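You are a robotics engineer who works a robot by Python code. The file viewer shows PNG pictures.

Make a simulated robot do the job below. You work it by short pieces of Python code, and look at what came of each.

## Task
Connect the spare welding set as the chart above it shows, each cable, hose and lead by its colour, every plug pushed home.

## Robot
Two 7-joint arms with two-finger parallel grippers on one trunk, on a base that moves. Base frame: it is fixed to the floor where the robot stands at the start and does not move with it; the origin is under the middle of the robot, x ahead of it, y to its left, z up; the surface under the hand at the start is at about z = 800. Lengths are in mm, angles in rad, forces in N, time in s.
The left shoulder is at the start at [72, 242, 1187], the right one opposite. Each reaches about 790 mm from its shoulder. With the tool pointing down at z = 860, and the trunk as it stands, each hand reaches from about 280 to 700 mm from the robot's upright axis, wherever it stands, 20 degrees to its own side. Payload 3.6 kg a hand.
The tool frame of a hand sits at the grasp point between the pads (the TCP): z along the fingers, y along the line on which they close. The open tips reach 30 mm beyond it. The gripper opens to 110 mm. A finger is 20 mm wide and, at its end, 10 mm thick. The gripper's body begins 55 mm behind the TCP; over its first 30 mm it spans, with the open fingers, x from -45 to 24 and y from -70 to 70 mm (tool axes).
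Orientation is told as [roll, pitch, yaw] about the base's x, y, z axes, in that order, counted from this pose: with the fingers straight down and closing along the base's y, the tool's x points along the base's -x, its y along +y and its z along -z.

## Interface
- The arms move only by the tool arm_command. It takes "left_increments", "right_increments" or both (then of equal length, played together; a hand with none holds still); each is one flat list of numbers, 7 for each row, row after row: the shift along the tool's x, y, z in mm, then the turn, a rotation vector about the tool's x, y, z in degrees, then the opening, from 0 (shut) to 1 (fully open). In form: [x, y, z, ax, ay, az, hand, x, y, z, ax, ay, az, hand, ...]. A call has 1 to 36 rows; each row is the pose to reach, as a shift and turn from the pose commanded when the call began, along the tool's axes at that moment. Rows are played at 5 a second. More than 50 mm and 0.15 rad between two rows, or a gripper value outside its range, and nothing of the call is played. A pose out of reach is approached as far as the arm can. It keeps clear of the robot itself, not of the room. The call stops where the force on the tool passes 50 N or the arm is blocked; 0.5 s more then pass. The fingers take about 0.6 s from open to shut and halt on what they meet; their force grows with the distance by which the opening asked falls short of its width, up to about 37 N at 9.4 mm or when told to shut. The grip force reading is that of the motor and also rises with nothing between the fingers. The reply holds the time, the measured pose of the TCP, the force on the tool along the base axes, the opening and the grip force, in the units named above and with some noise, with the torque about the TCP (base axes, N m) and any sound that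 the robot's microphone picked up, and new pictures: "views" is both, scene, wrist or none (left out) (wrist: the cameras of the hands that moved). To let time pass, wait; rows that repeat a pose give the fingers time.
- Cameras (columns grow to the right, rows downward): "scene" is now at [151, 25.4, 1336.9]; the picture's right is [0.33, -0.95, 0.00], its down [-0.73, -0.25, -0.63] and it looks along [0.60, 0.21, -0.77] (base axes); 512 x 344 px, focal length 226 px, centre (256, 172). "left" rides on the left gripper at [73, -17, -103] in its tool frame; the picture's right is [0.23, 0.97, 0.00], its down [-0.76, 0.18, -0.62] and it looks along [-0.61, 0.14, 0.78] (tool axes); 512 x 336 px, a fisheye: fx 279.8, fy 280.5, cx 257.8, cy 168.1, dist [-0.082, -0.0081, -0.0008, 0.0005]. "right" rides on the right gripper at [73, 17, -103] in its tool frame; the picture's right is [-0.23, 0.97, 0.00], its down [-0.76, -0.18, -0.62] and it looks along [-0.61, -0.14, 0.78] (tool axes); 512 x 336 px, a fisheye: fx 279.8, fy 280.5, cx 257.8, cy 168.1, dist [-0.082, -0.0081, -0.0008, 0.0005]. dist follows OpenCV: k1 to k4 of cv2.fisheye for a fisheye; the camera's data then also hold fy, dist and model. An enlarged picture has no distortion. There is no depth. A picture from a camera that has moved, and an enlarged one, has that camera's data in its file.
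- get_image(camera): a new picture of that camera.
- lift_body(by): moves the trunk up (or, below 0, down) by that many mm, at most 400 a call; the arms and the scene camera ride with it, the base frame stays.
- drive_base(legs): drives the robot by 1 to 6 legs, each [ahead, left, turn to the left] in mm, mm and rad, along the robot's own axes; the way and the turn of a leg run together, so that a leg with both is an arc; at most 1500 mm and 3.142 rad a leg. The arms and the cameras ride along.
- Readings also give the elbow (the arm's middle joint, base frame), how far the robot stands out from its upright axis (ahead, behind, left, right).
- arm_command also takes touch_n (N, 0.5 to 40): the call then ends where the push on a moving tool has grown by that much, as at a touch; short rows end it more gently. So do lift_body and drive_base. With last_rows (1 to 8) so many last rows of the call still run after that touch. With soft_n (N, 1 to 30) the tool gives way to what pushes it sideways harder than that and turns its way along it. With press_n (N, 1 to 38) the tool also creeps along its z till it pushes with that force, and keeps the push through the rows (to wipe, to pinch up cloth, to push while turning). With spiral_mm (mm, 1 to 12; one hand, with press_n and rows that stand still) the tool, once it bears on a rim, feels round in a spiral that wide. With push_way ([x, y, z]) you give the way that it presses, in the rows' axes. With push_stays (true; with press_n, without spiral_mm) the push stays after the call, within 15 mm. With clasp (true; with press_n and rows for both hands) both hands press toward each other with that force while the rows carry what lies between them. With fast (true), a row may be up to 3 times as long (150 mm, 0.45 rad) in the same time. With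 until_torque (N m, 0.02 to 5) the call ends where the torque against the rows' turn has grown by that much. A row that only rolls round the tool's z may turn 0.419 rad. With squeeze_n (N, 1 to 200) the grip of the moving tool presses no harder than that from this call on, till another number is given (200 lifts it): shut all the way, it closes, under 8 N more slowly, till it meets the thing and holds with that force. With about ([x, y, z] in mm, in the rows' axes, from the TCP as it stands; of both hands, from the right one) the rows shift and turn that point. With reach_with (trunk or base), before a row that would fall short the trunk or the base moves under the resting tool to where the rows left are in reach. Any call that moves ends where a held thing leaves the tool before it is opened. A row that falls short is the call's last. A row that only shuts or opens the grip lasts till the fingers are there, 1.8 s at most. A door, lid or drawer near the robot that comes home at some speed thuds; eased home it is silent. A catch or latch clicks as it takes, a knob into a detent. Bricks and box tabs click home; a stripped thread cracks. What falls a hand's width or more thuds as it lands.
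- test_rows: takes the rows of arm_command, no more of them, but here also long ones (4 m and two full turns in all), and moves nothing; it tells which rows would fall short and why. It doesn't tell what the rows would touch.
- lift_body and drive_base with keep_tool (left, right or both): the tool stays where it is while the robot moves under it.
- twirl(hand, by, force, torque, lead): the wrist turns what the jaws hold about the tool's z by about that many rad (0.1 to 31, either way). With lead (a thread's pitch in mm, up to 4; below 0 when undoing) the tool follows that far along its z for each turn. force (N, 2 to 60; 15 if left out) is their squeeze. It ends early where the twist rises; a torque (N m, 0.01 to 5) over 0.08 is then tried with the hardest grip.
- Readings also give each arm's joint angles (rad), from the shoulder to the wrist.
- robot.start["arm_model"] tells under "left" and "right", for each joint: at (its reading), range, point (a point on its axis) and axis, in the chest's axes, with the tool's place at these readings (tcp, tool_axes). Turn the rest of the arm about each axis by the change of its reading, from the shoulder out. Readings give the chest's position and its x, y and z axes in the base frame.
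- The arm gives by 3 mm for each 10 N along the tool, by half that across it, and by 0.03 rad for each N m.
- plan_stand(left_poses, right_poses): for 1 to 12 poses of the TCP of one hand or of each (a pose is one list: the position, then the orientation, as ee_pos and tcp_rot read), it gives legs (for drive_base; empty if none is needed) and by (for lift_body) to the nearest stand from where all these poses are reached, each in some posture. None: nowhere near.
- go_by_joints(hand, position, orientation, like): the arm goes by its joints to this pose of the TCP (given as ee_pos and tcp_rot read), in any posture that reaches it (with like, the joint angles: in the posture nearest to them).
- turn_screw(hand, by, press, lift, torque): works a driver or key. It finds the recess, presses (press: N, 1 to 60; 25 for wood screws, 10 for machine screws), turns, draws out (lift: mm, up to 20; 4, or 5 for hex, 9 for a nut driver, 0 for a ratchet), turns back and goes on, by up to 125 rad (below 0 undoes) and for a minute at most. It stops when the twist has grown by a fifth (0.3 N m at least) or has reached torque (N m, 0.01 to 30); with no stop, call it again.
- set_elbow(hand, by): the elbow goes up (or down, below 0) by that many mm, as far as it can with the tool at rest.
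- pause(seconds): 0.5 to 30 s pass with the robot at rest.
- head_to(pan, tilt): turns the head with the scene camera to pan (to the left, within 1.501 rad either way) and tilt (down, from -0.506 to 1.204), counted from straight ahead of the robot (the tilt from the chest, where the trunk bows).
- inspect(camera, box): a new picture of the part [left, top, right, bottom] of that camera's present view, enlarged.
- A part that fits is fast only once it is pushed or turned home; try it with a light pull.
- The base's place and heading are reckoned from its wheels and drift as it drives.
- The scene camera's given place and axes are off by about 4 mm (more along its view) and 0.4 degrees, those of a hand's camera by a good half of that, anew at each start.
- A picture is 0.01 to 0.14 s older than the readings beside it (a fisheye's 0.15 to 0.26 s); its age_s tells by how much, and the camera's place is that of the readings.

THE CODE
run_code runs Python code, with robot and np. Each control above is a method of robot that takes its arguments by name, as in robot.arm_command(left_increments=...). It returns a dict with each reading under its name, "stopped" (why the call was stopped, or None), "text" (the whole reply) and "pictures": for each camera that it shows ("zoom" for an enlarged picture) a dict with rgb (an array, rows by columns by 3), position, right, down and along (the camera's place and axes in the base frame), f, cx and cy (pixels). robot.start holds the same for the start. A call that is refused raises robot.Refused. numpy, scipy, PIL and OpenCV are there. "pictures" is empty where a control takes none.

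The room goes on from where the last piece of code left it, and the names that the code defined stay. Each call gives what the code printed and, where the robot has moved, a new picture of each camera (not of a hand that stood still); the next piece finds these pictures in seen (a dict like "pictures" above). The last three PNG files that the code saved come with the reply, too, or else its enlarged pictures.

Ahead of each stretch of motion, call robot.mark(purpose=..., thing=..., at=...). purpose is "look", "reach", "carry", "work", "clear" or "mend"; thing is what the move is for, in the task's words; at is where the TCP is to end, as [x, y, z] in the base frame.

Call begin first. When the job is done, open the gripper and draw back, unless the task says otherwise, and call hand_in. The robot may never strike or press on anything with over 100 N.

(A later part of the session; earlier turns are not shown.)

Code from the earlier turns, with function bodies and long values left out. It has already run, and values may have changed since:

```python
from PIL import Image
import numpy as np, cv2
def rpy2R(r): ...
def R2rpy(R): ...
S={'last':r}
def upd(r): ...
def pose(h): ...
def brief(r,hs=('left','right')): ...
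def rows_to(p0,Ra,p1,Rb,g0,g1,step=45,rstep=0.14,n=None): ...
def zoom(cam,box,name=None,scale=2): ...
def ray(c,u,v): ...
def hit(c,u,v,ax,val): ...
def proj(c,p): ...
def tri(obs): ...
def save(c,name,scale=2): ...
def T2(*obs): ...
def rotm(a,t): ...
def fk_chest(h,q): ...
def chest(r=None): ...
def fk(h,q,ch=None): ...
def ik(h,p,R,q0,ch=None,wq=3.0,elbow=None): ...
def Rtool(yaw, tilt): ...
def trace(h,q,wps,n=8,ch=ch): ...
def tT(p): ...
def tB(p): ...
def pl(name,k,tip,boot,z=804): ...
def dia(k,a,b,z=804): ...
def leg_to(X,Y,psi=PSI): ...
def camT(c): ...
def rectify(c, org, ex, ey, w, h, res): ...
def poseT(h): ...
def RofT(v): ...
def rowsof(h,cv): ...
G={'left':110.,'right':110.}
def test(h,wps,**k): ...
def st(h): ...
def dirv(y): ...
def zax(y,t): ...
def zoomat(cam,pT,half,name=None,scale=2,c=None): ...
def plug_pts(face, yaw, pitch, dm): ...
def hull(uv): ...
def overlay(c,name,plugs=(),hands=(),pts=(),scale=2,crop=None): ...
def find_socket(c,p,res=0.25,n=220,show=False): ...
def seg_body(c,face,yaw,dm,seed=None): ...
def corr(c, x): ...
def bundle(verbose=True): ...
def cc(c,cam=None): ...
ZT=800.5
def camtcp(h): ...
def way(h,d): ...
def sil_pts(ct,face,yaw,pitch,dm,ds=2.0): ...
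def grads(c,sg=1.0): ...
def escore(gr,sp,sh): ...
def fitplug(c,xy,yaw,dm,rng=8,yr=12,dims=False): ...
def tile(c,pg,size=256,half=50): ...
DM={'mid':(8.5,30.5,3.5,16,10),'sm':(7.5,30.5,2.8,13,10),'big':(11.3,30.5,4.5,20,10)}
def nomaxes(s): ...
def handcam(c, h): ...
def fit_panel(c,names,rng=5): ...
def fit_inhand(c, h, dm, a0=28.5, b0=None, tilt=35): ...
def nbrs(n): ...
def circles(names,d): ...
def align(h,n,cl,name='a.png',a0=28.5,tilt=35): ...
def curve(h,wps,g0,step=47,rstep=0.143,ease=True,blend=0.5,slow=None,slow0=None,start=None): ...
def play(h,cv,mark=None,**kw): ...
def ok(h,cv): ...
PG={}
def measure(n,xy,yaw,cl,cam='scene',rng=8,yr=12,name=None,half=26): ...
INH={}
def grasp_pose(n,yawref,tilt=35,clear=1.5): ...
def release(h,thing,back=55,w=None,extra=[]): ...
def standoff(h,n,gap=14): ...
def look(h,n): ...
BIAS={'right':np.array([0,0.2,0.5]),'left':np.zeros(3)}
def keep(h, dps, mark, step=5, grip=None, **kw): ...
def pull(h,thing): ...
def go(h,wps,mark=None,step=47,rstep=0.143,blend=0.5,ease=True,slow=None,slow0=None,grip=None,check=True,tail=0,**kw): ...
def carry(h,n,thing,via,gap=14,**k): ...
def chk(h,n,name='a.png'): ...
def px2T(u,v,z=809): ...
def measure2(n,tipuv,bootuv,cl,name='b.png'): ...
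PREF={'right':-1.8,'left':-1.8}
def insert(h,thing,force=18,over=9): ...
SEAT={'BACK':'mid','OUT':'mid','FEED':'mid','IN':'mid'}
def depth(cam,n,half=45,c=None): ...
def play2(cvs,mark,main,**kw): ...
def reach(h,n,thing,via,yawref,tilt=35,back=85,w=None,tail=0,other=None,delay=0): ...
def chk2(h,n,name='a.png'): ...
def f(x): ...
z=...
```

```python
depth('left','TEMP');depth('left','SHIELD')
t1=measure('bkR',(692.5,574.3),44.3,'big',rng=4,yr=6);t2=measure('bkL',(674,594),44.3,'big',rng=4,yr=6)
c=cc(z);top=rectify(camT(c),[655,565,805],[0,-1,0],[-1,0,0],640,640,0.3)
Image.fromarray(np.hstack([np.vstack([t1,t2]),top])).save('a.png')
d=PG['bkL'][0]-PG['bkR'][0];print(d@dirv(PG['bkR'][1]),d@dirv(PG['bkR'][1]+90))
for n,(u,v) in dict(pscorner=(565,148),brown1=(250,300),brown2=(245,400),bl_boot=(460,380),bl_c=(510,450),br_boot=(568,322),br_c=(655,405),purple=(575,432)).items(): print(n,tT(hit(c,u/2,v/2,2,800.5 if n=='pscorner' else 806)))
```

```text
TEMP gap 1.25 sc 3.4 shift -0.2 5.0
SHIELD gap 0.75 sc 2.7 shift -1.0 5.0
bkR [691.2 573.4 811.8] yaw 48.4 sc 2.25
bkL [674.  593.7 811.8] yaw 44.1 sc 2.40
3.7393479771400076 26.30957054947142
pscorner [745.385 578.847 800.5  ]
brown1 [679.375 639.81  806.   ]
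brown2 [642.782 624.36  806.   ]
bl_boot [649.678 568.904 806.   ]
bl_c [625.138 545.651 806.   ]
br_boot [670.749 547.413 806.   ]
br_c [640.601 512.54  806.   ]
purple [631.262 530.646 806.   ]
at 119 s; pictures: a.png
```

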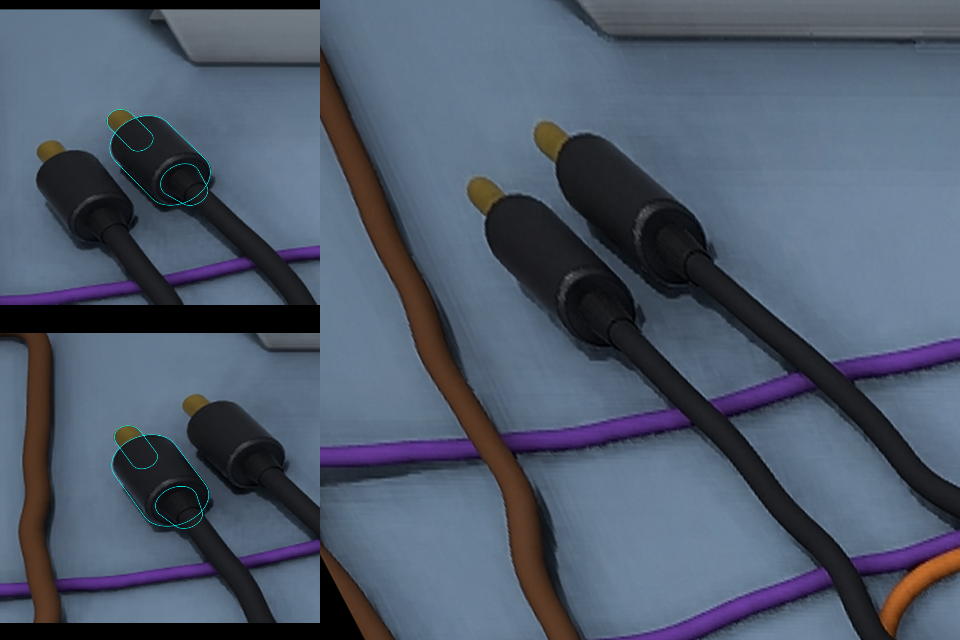

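```python
fR=np.array([691.8,573.8,ZT+11.3]);yR=46.0;PG['bkR']=(fR,yR,'big')
def sl(s,l,z=ZT+31.8): 
    p=fR+dirv(yR)*s+dirv(yR+90)*l;p[2]=z;return p
g0=sl(-58.5,-5)
r=go('left',[[600,350,945,20,35,30],[*(g0-zax(yR,35)*80),yR,35,30],[*g0,yR,35,30]],mark=('reach','black cable, first plug'),slow=(70,10),tail=1)
c=handcam(zoomat('left',sl(-25,8,810),70),'left')
overlay(c,'a.png',[(fR,yR,0,DM['big']),(*PG['bkL'][:2],0,DM['big'])],scale=1.5);
```

```text
t 121.9 left [656.5 529.5 835.5  46.2  35.1   0.1] F [0.3 0.  0.2] w 30.6 gf 0.1 q [ 1.63  0.7  -2.09  1.31  1.26 -1.2   2.14] el [ 364.  565. 1144.] []
at 122 s; pictures: scene, left, a.png
```

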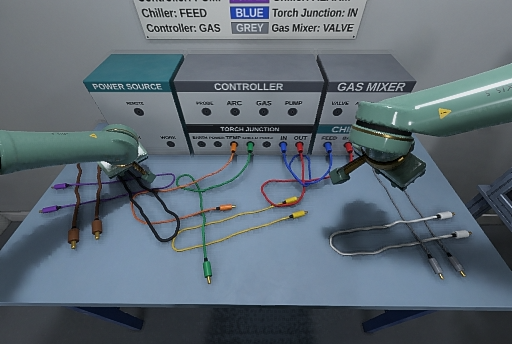

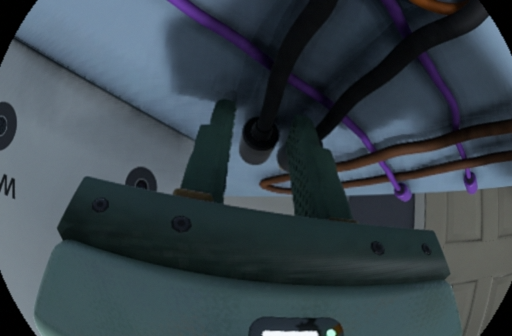

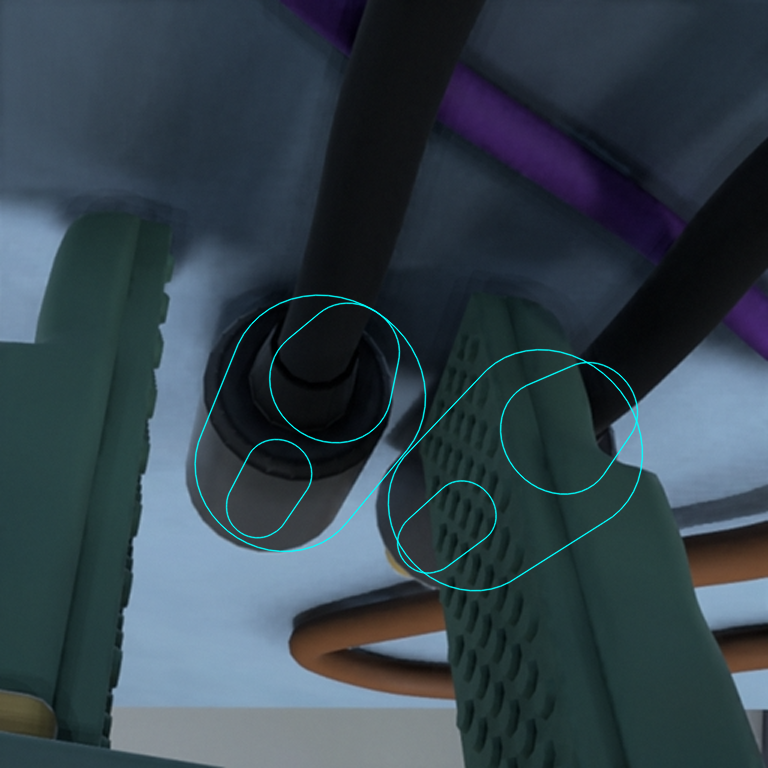

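```python
f,y,sc,d=fitplug(c,fR,48,DM['big'],rng=3,yr=6);print(f,y,sc)
fR=np.array([692.0,573.0,ZT+11.3]);yR=49.0;PG['bkR']=(fR,yR,'big')
v=poseT('left');print((v[:3]-fR)@dirv(yR),(v[:3]-fR)@dirv(yR+90))
r=go('left',[[*sl(-56.5,3,833),yR,35,44],[*sl(-44,1.5,832.6),yR,35,38],[*sl(-29.5,0,832.5),yR,35,31]],mark=('work','ease the other black plug aside'),step=4.5,touch_n=8,tail=1)
c=handcam(zoomat('left',sl(-15,8,810),80),'left')
overlay(c,'a.png',[(fR,yR,0,DM['big'])],scale=1.5);
```

```text
[693.732 573.96  811.8  ] 50.554438564403064 2.104874639693224
-56.11510378998583 -1.7389552422521475
t 123.9 left [671.7 549.9 833.   48.4  34.8   0.3] F [ 0.5 -0.9  0.4] w 30.8 gf 0.0 q [ 1.6   0.66 -2.09  1.15  1.32 -1.14  2.04] el [ 368.  553. 1142.] []
at 124 s; pictures: scene, left, a.png
```

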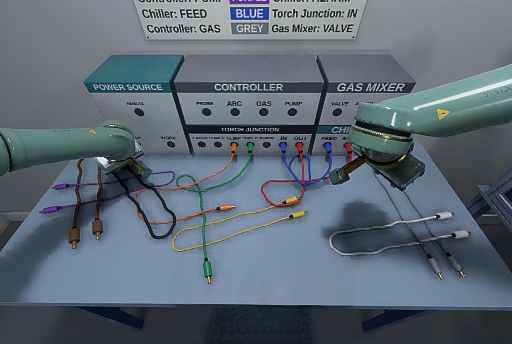

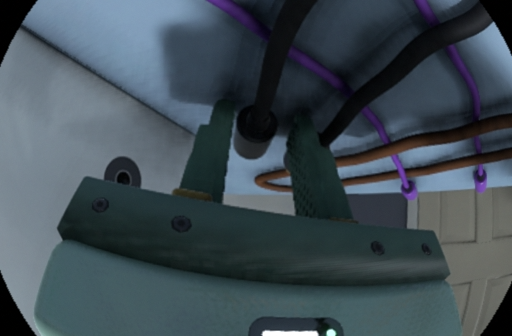

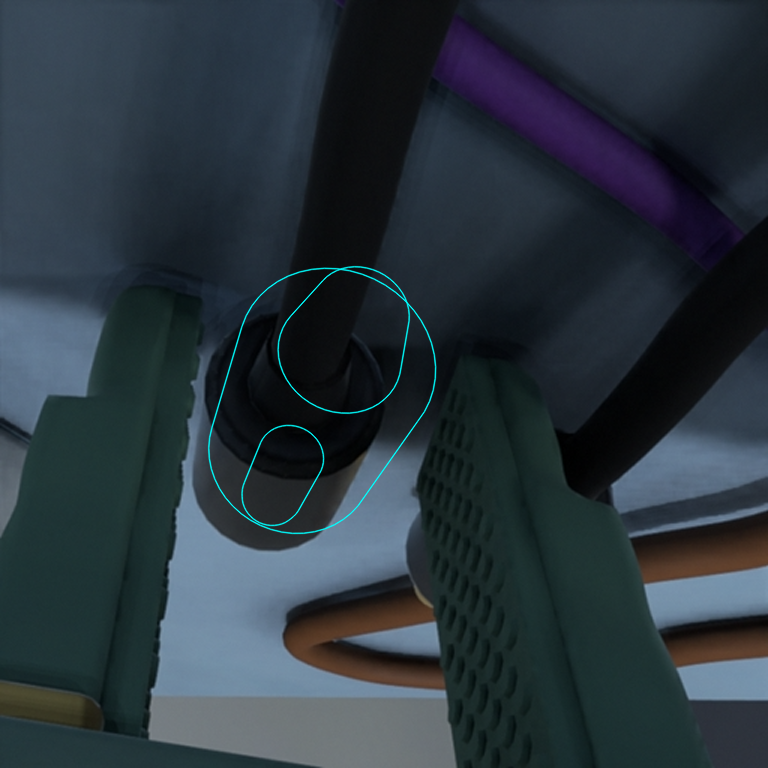

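```python
f,y,sc,d=fitplug(c,fR+dirv(yR)*7,50,DM['big'],rng=8,yr=10);print(f,y,sc)
v=poseT('left');print((f-v[:3])@dirv(v[3]),(f-v[:3])@dirv(v[3]+90))
g=dict(c);g['rgb']=(255*(c['rgb']/255.)**0.55).astype(np.uint8)
overlay(g,'a.png',[(f,y,0,DM['big'])],[('left',31.5)],scale=1.5);
z=zoomat('scene',[680,570,810],24,'b.png',scale=1)
```

```text
[699.203 578.724 811.8  ] 53.10733005428165 2.021323309135135
39.847166222556766 -1.4606809938208913
at 124 s; pictures: a.png, b.png
```

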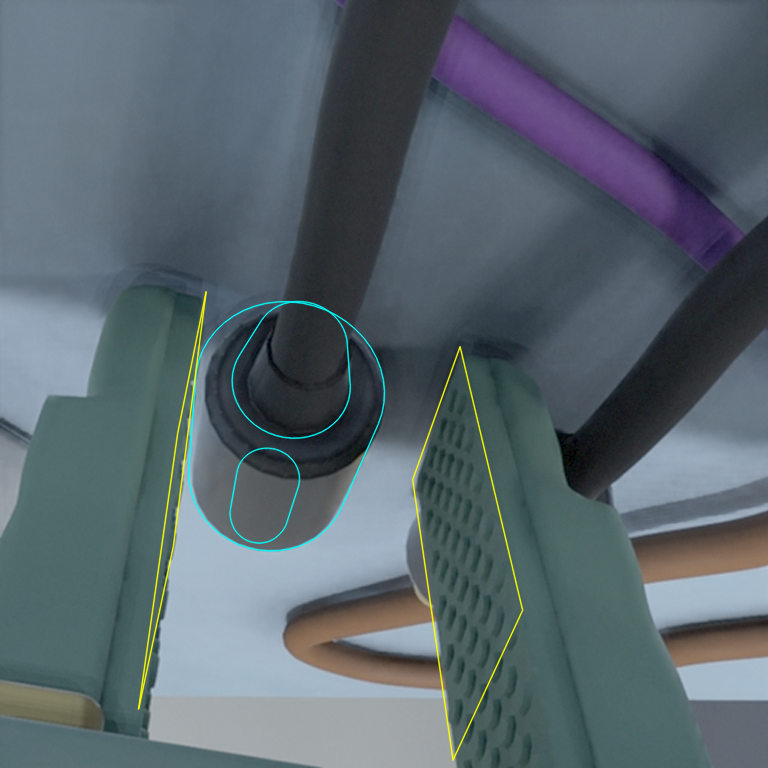

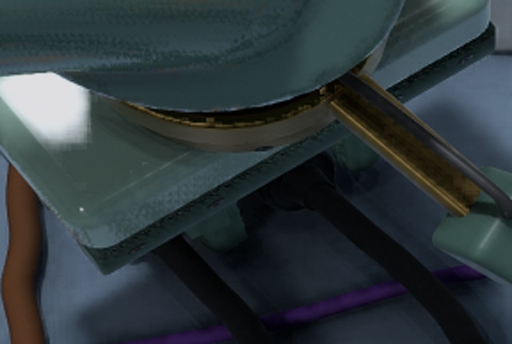

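```python
ct=camT(c)
def rel(p): return np.round([(p-v[:3])@dirv(v[3]),(p-v[:3])@dirv(v[3]+90)],1)
for n,(u,w_,zz) in dict(bootend=(583,462,811.8),cable1=(680,340,805),cable2=(760,255,805),pin=(436,592,811.8),frontedge=(407,550,811.8),Rrear=(295,393,811.8),Rbootend=(313,345,811.8),brown=(360,610,805),brown2=(700,560,805)).items(): print(n,rel(hit(ct,u/1.5,w_/1.5,2,zz)))
f2,y2,sc,d=fitplug(c,f,y,DM['big'],rng=3,yr=4,dims=True);print(rel(f2),y2,sc,d)
cr=robot.get_image(camera='right')['pictures']['right'];print(proj(cr,tB(f)))
```

```text
bootend [14.7 35.1]
cable1 [-6.5 36.7]
cable2 [-24.1  35.7]
pin [78.  35.7]
frontedge [59.1 24.8]
Rrear [11.8 -3.1]
Rbootend [-0.6 -3.5]
brown [120.4  31.7]
brown2 [56.5 74.4]
[39.8 -1.5] 52.97488708887373 2.1025109311819032 (np.float64(11.263450401315174), np.float64(30.190016263453227), np.float64(4.527709162571433), np.float64(19.977900290310615), np.float64(10.812123535318626))
[[511.492 -91.16 ]]
at 124 s; pictures: none, as the robot has not moved
```

```python
def rp_(s,l,z=832.3):
    p=v[:3]+dirv(v[3])*s+dirv(v[3]+90)*l;p[2]=z;return p
r=go('left',[[*rp_(2,-2.8),50,35,28.5],[*rp_(11.3,-2.8),51.5,35,28.5]],mark=('reach','black cable, first plug'),step=4,touch_n=8,tail=1)
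c=handcam(zoomat('left',f-dirv(y)*15,70),'left')
f,y,sc,d=fitplug(c,f,y,DM['big'],rng=5,yr=6);v=poseT('left');print(rel(f),y,sc,v[2]-f[2])
g=dict(c);g['rgb']=(255*(c['rgb']/255.)**0.55).astype(np.uint8)
overlay(g,'a.png',[(f,y,0,DM['big'])],[('left',29)],scale=1);
```

```text
t 125.9 left [681.9 557.4 831.9  51.7  35.1   0.2] F [-0.3  0.1 -0.2] w 29.2 gf 0.0 q [ 1.58  0.62 -2.07  1.05  1.36 -1.15  2.03] el [ 372.  540. 1133.] []
[31.9 -4. ] 51.38664534153755 1.5070195221329916 20.100000000000023
at 126 s; pictures: scene, left, a.png
```

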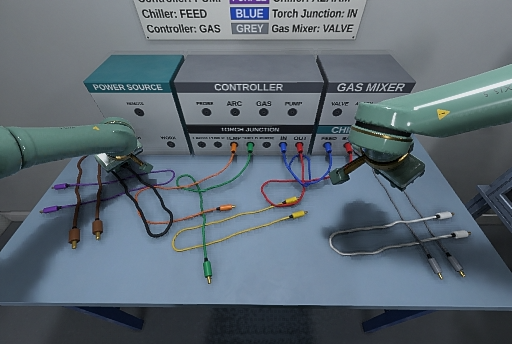

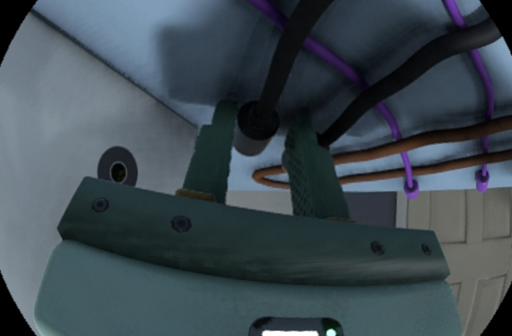

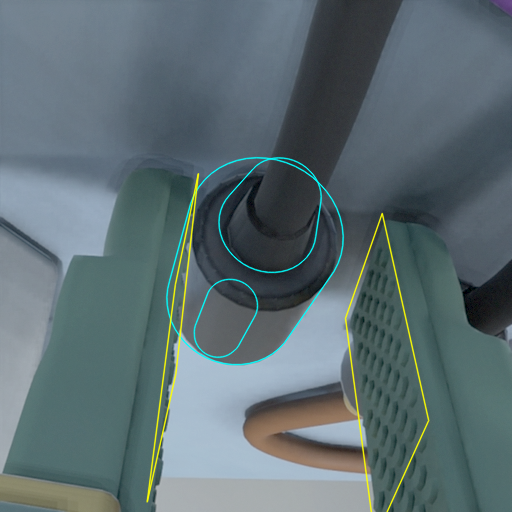

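```python
ct=camT(c);pr=hit(ct,265,243,2,811.8);print(rel(pr))
a_est=rel(pr)[0]+30.5;print(a_est)
INH['left']=dict(n='bkR',cl='big',a=a_est,b=20.5,tilt=35)
r=play('left',np.array([[*poseT('left'),0]]*2),('reach','black cable, first plug'))
print(S['last']['left_grip_width'])
assert 19<S['last']['left_grip_width']<24
carry('left','POWER','black cable to Torch Junction POWER',[[668,545,885,48,35,0],[630,420,935,20,35,0],[635,280,900,0,35,0]],gap=16);
```

```text
[ 6.7 -3.2]
37.2
t 126.7 left [681.5 557.4 831.6  51.7  35.2   0.2] F [0.3 0.2 1.1] w 20.4 gf 37.4 q [ 1.58  0.62 -2.07  1.05  1.35 -1.15  2.03] el [ 372.  542. 1135.] []
20.4
t 129.3 left [665.8 263.4 870.3  -0.7  35.1   0. ] F [ 0.5  0.  -0.5] w 20.4 gf 36.9 q [ 1.66  0.39 -2.    1.45  1.16 -1.06  1.72] el [ 408.  480. 1154.] []
panel shift [2.5 0.6 0.4] sc 37.2 | in hand lat,below,pitch [ 0.4 21.9 -3.1] sc 1.4 | plug yaw,pitch -0.7 -3.0 | move [0.  1.3 1.4] face gap 39.1
at 129 s; pictures: scene, left, a.png
```

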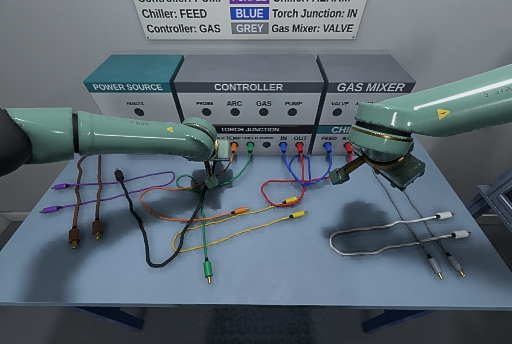

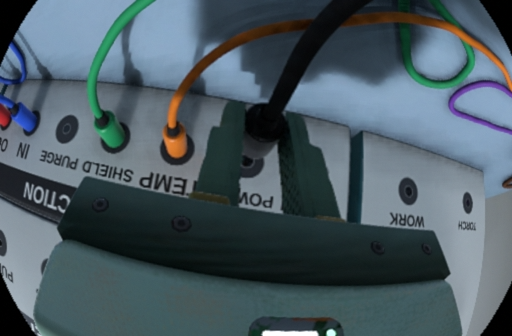

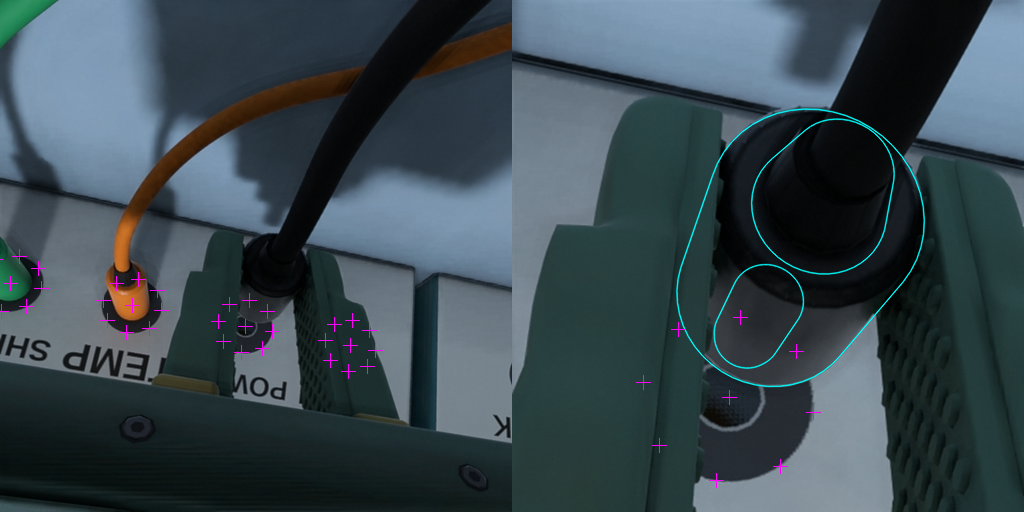

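```python
DM['big']=(11.0,30.3,4.5,20,10);INH['left']['a']=36.5
look('left','POWER')
assert np.linalg.norm(INH['left']['e'])<3
if insert('left','black plug in Torch Junction POWER',force=22,over=11): pull('left','black plug')
```

```text
panel shift [2.5 0.6 0.4] sc 37.2 | in hand lat,below,pitch [ 0.4 21.1 -1.1] sc 1.4 | plug yaw,pitch -0.7 -1.0 | move [0.  1.3 0.2] face gap 39.8
t 132.4 left [705.1 263.3 870.1  -1.   34.8  -0.3] F [-5.8 -0.   0.7] w 20.4 gf 36.9 q [ 1.64  0.32 -1.99  1.23  1.26 -0.97  1.52] el [ 413.  453. 1146.] ['heard: snap', "stopped in row 12 (left hand): the force on the tool changed by as much as was asked; the commanded pose now lies on the row's line, as far along as the tool got"]
went 39.3 of 38.0 True
t 133.6 left [704.9 263.3 869.6  -0.5  35.5  -0.5] F [ 2.5 -3.4 -2.5] w 20.4 gf 37.3 q [ 1.64  0.32 -1.99  1.25  1.24 -0.97  1.55] el [ 413.  455. 1146.] ["stopped in row 3 (left hand): the force on the tool changed by as much as was asked; the commanded pose now lies on the row's line, as far along as the tool got"]
held moved -0.2
at 134 s; pictures: scene, left, a.png
```

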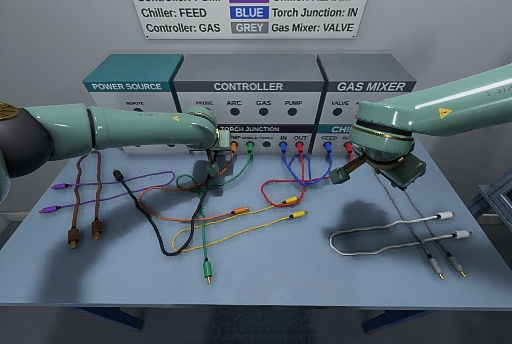

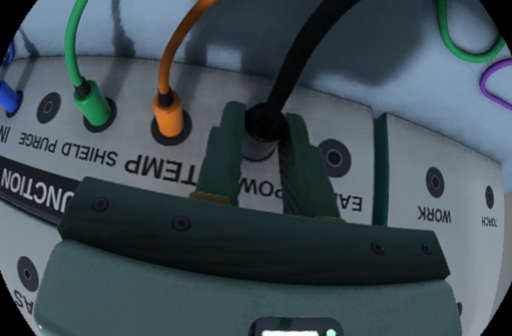

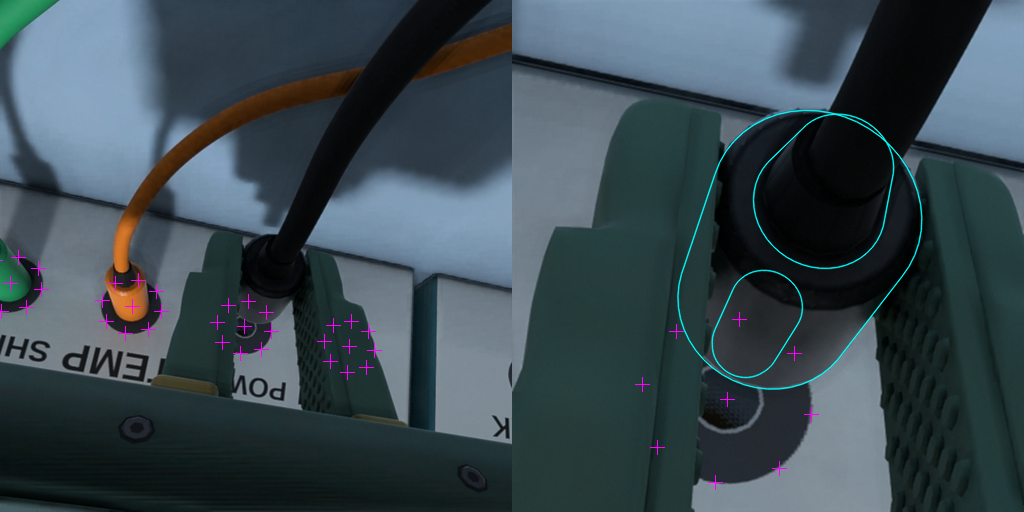

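```python
BIAS['left']=np.array([0,-0.7,0.7]);SEAT['POWER']='big'
release('left','black plug in Torch Junction POWER')
t=measure2('bkL',(115,170),(122,183),'big',None)
z=zoomat('scene',[600,530,805],60)
Image.fromarray(np.hstack([t,z['rgb'][:320]])).resize((1248,480),Image.LANCZOS).save('a.png')
```

```text
t 135.5 left [673.3 265.5 916.1  -0.5  35.5   0.2] F [-0.5  0.8 -0.8] w 32.2 gf 0.0 q [ 1.74  0.42 -1.97  1.5   1.27 -1.13  1.69] el [ 408.  484. 1176.] []
bkL [653.1 570.2 811.5] yaw 41.1 sc 2.69
bkL [653.2 570.2 811.5] yaw 41.3 sc 2.52
at 136 s; pictures: scene, left, a.png
```

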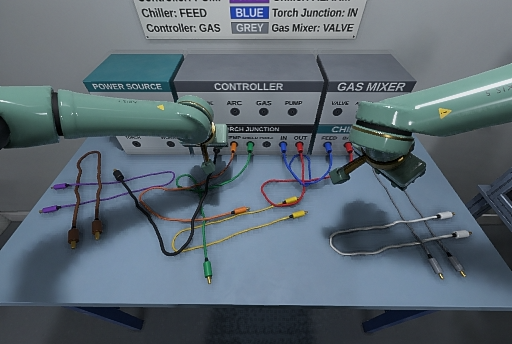

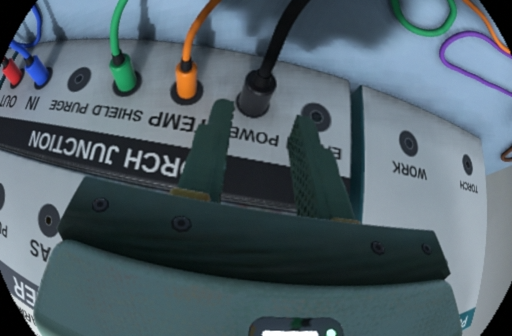

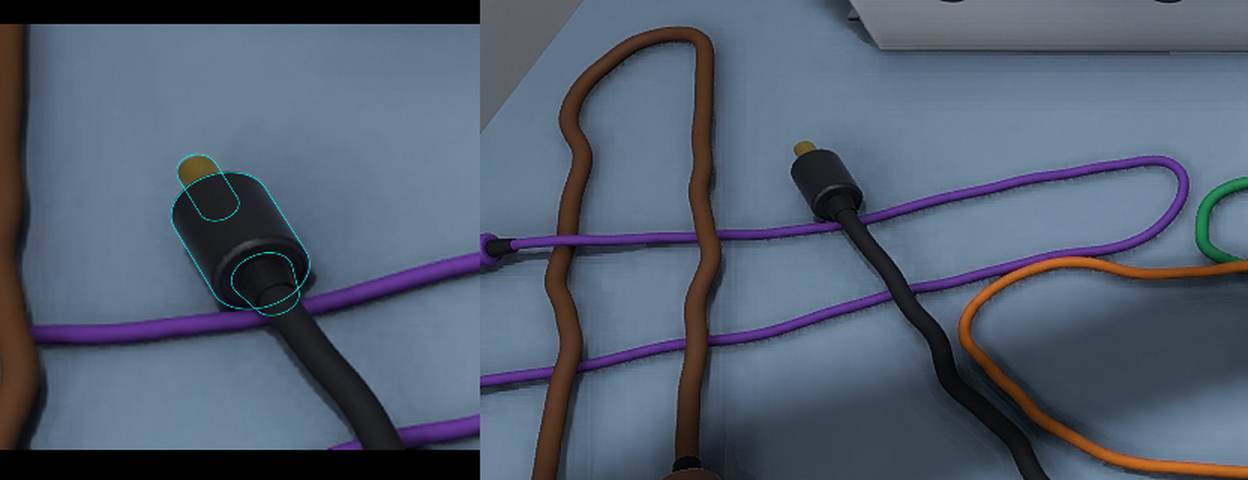

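```python
def foot(n,name='a.png',w=None,tilt=35,ds=0,dl=0,cam='scene',half=30,zz=804):
    f,y,cl=PG[n];gp,y,w0=grasp_pose(n,y,tilt);w=w or w0;gp=gp+dirv(y)*ds+dirv(y+90)*dl
    c=zoomat(cam,f-dirv(y)*15,half);c=cc(c) if cam=='scene' else handcam(c,cam);org=np.array([*(f-dirv(y)*15)[:2],zz]);N=512;res=0.25
    im=rectify(camT(c),org,[0,-1,0],[-1,0,0],N,N,res).copy();t=np.radians(tilt);low=30*np.sin(t)-10*np.cos(t)
    def px(p): return [(N-1)/2-(p[1]-org[1])/res,(N-1)/2-(p[0]-org[0])/res]
    for s in(-1,1):
        for (a,b),col in(((low-4*np.tan(t),low+4/np.tan(t)),(255,255,0)),((low-10*np.tan(t),low+20*np.cos(t)),(0,255,255))):
            q=[gp+dirv(y)*u+dirv(y+90)*s*l for u,l in((a,w/2),(b,w/2),(b,w/2+10),(a,w/2+10))]
            cv2.polylines(im,[np.round([px(p) for p in q]).astype(np.int32)],True,col,1)
    if name: Image.fromarray(im).save(name)
    return im
Image.fromarray(np.hstack([foot('bkL',None,w=30),foot('bkL',None,w=28,ds=1)])).save('a.png')
```

```text
at 136 s; pictures: a.png
```

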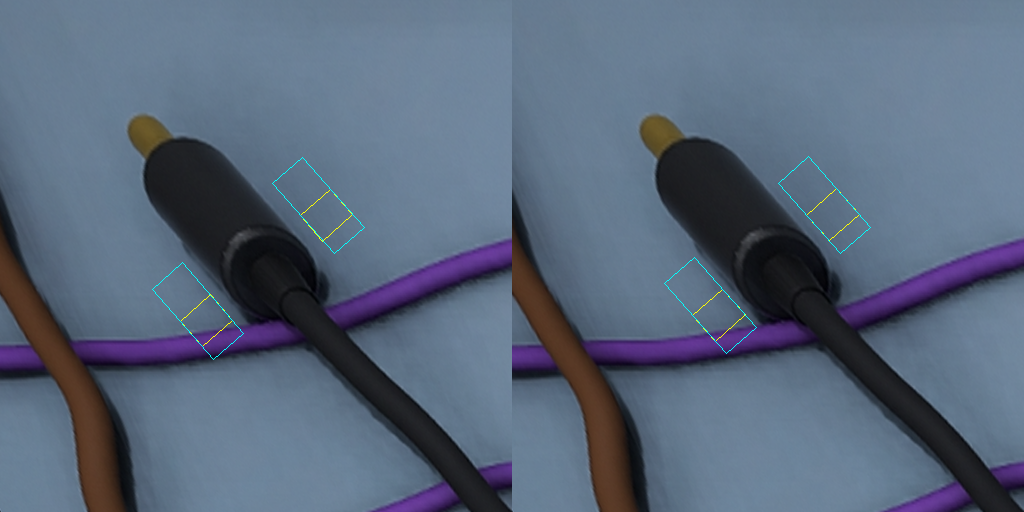

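```python
def reach(h,n,thing,via,yawref,tilt=35,back=85,w=None,tail=0,other=None,delay=0,clear=1.5,ds=0,dl=0):
    gp,y,w0=grasp_pose(n,yawref,tilt,clear);w=w or w0;gp=gp+dirv(y)*ds+dirv(y+90)*dl;pre=gp-zax(y,tilt)*back
    cv=curve(h,via+[[*pre,y,tilt,w],[*gp,y,tilt,w]],G[h],slow=(70,10));cvs={h:np.vstack([[*poseT(h),G[h]]]*delay+[cv]+[cv[-1:]]*tail)}
    if other is not None:
        o='left' if h=='right' else 'right';cvs[o]=curve(o,other,G[o])
    r=play2(cvs,('reach',thing),h)
    v=poseT(h);f=PG[n][0];d=f-v[:3]
    INH[h]=dict(n=n,cl=PG[n][2],a=0.7*d@dirv(y)+0.3*(f-gp)@dirv(y),b=-0.7*d[2]+0.3*(gp-f)[2],tilt=tilt);print('along %.1f lat %.1f below %.1f'%(d@dirv(y),d@dirv(y+90),-d[2]))
    return r
def carry(h,n,thing,via,gap=14,**k):
    r=go(h,via+[standoff(h,n,gap)],mark=('carry',thing),grip=0 if G[h]>0 else None,slow=(60,12),slow0=(40,20),tail=1,**k)
    return look(h,n)
reach('left','bkL','black cable, second plug',[[610,380,945,20,35,32]],41,w=32,clear=2.5,ds=0.5,tail=1)
chk('left','bkL');
```

```text
t 137.9 left [629.2 551.  835.5  41.   34.9   0.5] F [0.9 0.1 1.6] w 32.2 gf 0.2 q [ 1.66  0.83 -2.12  1.46  1.17 -1.15  2.09] el [ 342.  597. 1151.] []
along 30.8 lat -1.4 below 24.0
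at 138 s; pictures: scene, left, a.png
```

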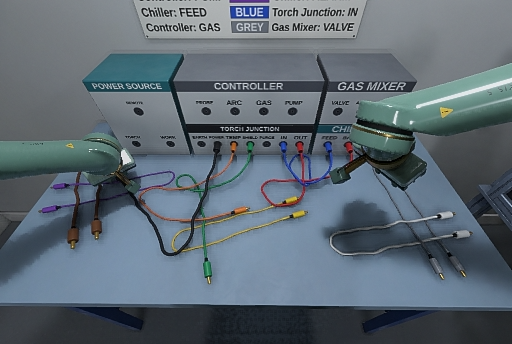

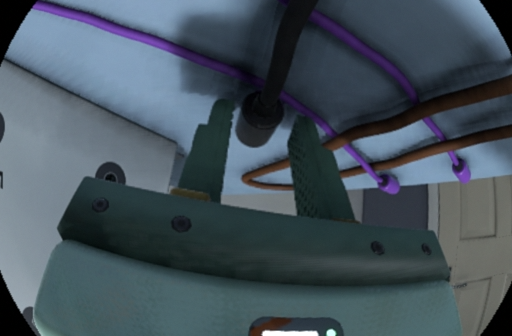

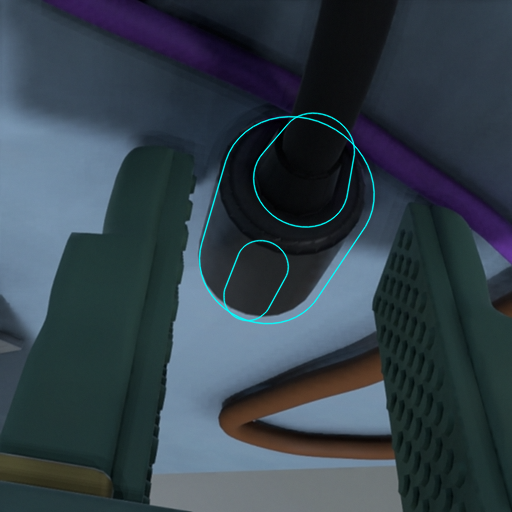

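```python
def close(h,thing,ds=0,dl=0,dz=0):
    v=poseT(h);w=v.copy();w[:3]+=dirv(v[3])*ds+dirv(v[3]+90)*dl+[0,0,dz]
    r=play(h,np.array([[*w,G[h]-3.5],[*w,0]]),('reach',thing));INH[h]['a']-=ds;INH[h]['b']+=dz
    wd=r[h+'_grip_width'];assert abs(wd-(2*DM[INH[h]['cl']][0]-1.6))<1.5,wd
close('left','black cable, second plug',ds=1,dl=-1,dz=-2)
carry('left','TORCH','black cable to Power Source TORCH',[[628,548,885,30,35,0],[650,530,880,2,35,0]]);
```

```text
t 138.5 left [629.6 549.7 835.   41.1  35.2   0.7] F [-0.6  1.6  6. ] w 20.3 gf 36.8 q [ 1.66  0.82 -2.12  1.45  1.17 -1.15  2.1 ] el [ 340.  593. 1152.] []
t 140.3 left [680.7 527.7 867.   -0.4  35.2  -0.6] F [-0.3 -0.6 -1.2] w 20.3 gf 37.0 q [ 1.72  0.86 -2.13  1.32  1.4  -0.58  0.91] el [ 331.  604. 1166.] []
panel shift [ 1.9 -1.4  0.3] sc 7.5 | in hand lat,below,pitch [-0.3 23.7 -4.7] sc 1.4 | plug yaw,pitch -0.8 -4.5 | move [-0.  -2.4  6.7] face gap 33.9
at 140 s; pictures: scene, left, a.png
```

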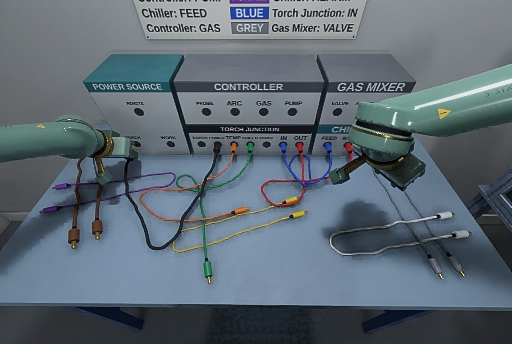

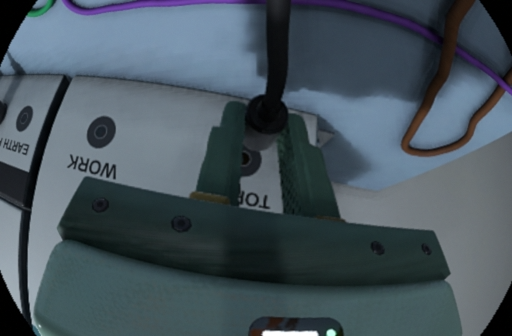

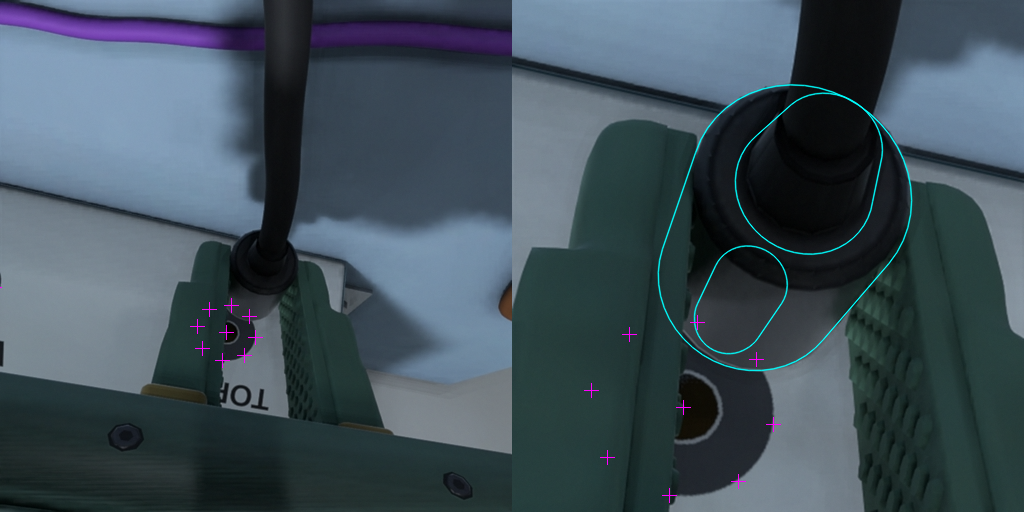

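```python
if insert('left','black plug in Power Source TORCH',force=22,over=11) and pull('left','black plug'):
    SEAT['TORCH']='big'
    release('left','black plug in Power Source TORCH')
    t1=measure('brL',(431.3,584.1),-154,'big');t2=measure('brR',(454,540),-154,'big')
    Image.fromarray(np.hstack([t1,t2])).save('a.png')
    z=zoomat('scene',[560,560,805],75,'b.png')
```

```text
t 143.2 left [709.9 524.5 871.6  -0.6  37.5  -0.3] F [-8.3  1.2  2.6] w 20.2 gf 37.4 q [ 1.7   0.78 -2.13  1.18  1.47 -0.52  0.82] el [ 348.  584. 1163.] ['heard: snap', "stopped in row 11 (left hand): the force on the tool changed by as much as was asked; the commanded pose now lies on the row's line, as far along as the tool got"]
went 30.5 of 32.1 True
t 144.6 left [709.7 524.5 871.2  -0.6  38.1  -0.2] F [ 2.2 -1.4 -1.1] w 20.2 gf 36.9 q [ 1.7   0.79 -2.13  1.2   1.43 -0.52  0.86] el [ 346.  585. 1162.] ["stopped in row 4 (left hand): the force on the tool changed by as much as was asked; the commanded pose now lies on the row's line, as far along as the tool got"]
held moved -0.2
t 146.2 left [675.1 524.1 914.8  -0.6  38.1  -0.2] F [ 1.2  0.2 -0.5] w 31.9 gf 0.1 q [ 1.82  0.94 -2.12  1.47  1.32 -0.66  1.01] el [ 315.  621. 1188.] []
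brL [432.  585.3 811.5] yaw -153.1 sc 2.52
brR [455.6 538.8 811.5] yaw -153.8 sc 2.57
at 146 s; pictures: scene, left, a.png, b.png
```

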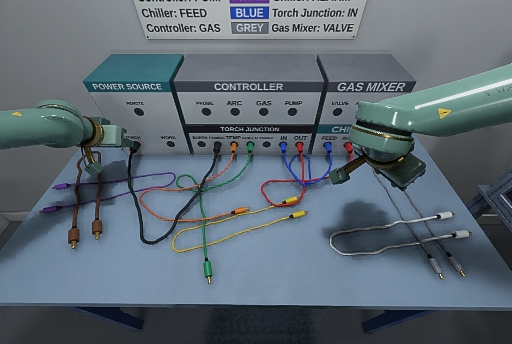

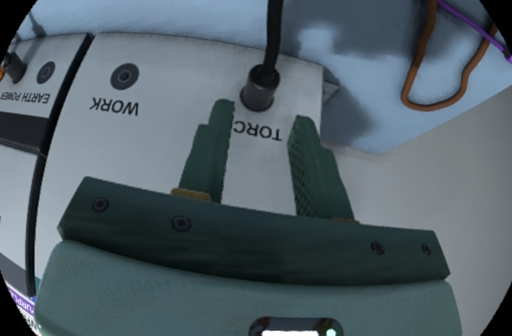

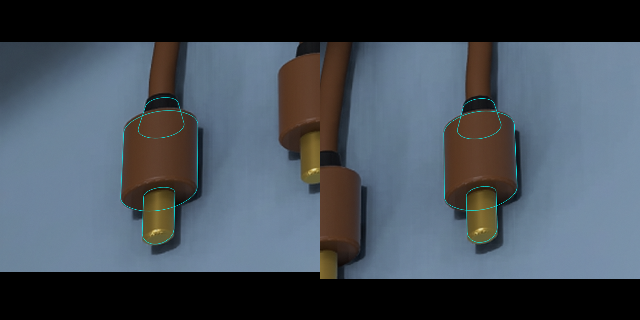

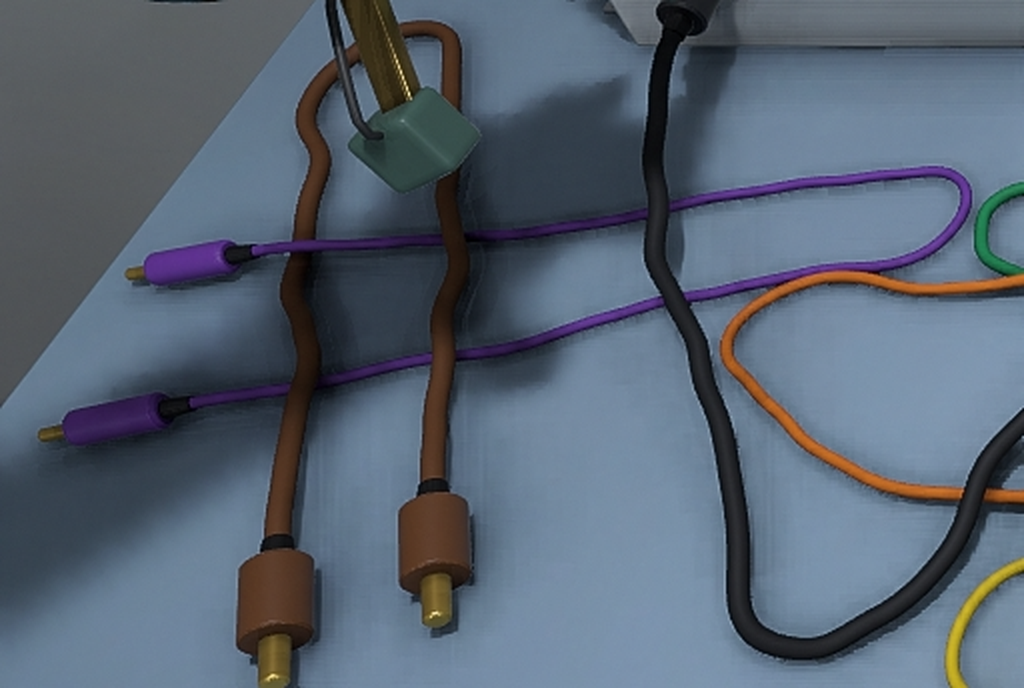

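```python
reach('left','brR','brown cable, first plug',[[590,560,965,-75,35,37]],-154,tail=1)
chk2('left','brR')
```

```text
t 151.1 left [ 482.3  553.1  832.1 -154.1   35.1    0.3] F [0.2 0.3 0.2] w 36.2 gf 0.1 q [ 1.19  0.88 -1.3   1.01  2.5  -2.26 -1.77] el [ 308.  603. 1079.] []
along 30.3 lat 1.0 below 20.6
at 151 s; pictures: scene, left, a.png
```

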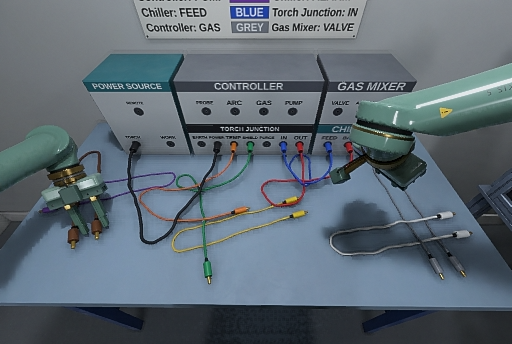

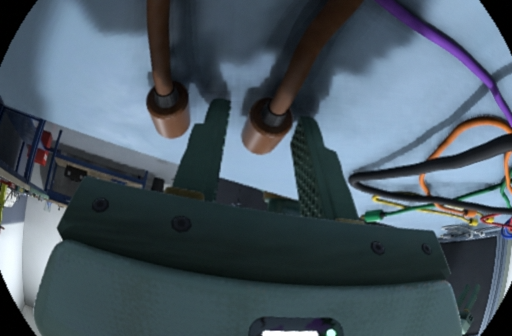

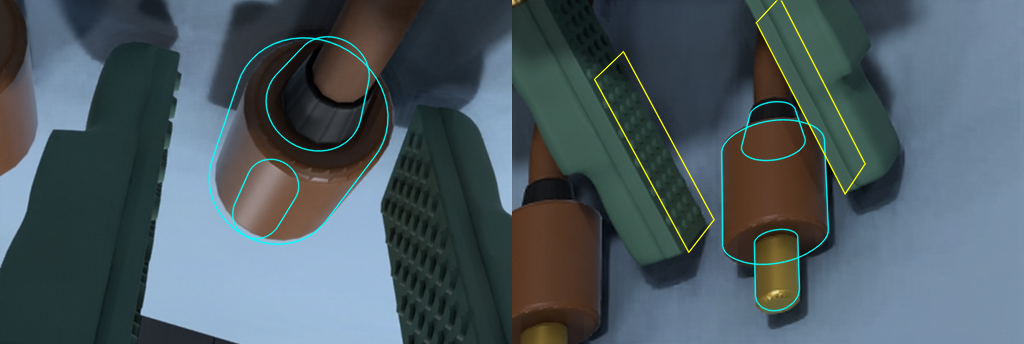

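```python
carry('left','WORK','brown cable to Power Source WORK',[[498,558,910,-152,35,0],[570,495,955,-75,35,0],[645,425,915,-3,35,0]]);
```

```text
t 156.5 left [678.8 415.  869.9  -0.5  35.    0.3] F [ 0.7  0.9 -1.1] w 20.7 gf 37.5 q [ 1.33  0.76 -1.48  1.46  1.12 -1.1   1.2 ] el [ 337.  578. 1092.] []
panel shift [ 1.9 -0.3 -0.6] sc 31.4 | in hand lat,below,pitch [-0.2 22.6 -3.5] sc 1.5 | plug yaw,pitch -0.3 -3.5 | move [0.  0.3 1.7] face gap 34.0
at 156 s; pictures: scene, left, a.png
```

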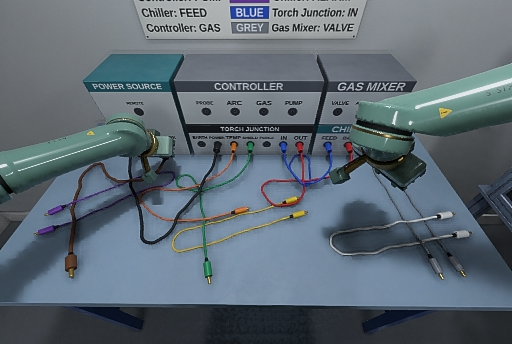

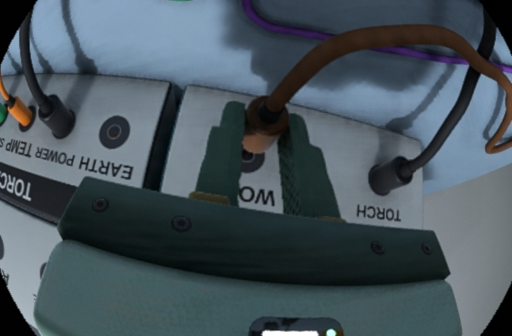

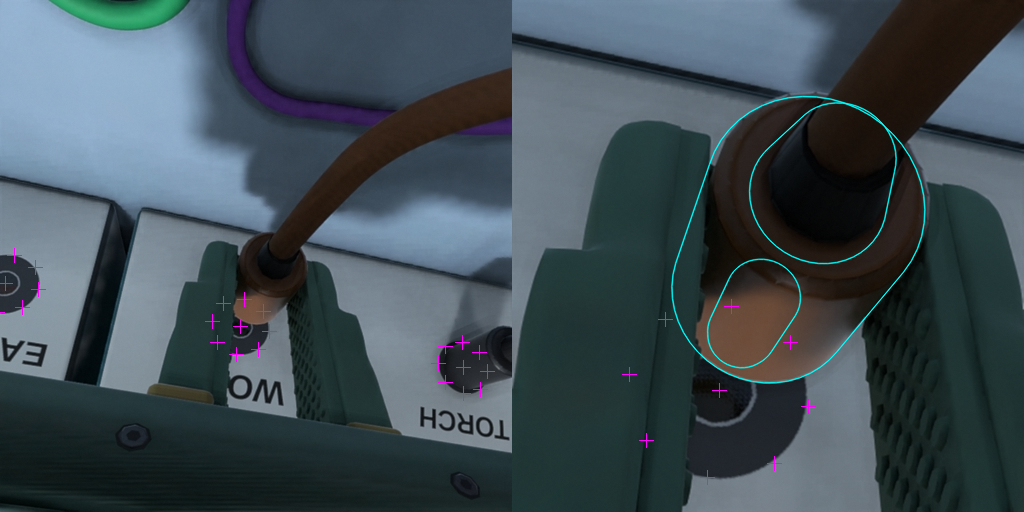

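```python
if insert('left','brown plug in Power Source WORK',force=22,over=11) and pull('left','brown plug'):
    SEAT['WORK']='big'
    release('left','brown plug in Power Source WORK')
    z=zoomat('scene',[520,570,805],90,'a.png')
```

```text
t 159.4 left [712.1 413.4 871.2  -0.5  36.6   0.3] F [-9.   2.1  3.5] w 20.5 gf 36.8 q [ 1.35  0.68 -1.48  1.3   1.13 -1.02  1.11] el [ 355.  556. 1092.] ['heard: snap', "stopped in row 11 (left hand): the force on the tool changed by as much as was asked; the commanded pose now lies on the row's line, as far along as the tool got"]
went 34.1 of 32.2 True
t 160.8 left [711.9 413.4 870.8  -0.6  37.1   0.5] F [ 1.8  0.4 -0.8] w 20.5 gf 37.0 q [ 1.35  0.69 -1.48  1.31  1.11 -1.02  1.13] el [ 351.  557. 1092.] ["stopped in row 4 (left hand): the force on the tool changed by as much as was asked; the commanded pose now lies on the row's line, as far along as the tool got"]
held moved -0.2
t 162.3 left [677.5 413.9 914.6  -0.5  37.2  -0.5] F [ 0.5 -0.4  0. ] w 32.8 gf 0.1 q [ 1.39  0.81 -1.45  1.56  1.16 -1.16  1.23] el [ 334.  589. 1109.] []
at 162 s; pictures: scene, left, a.png
```

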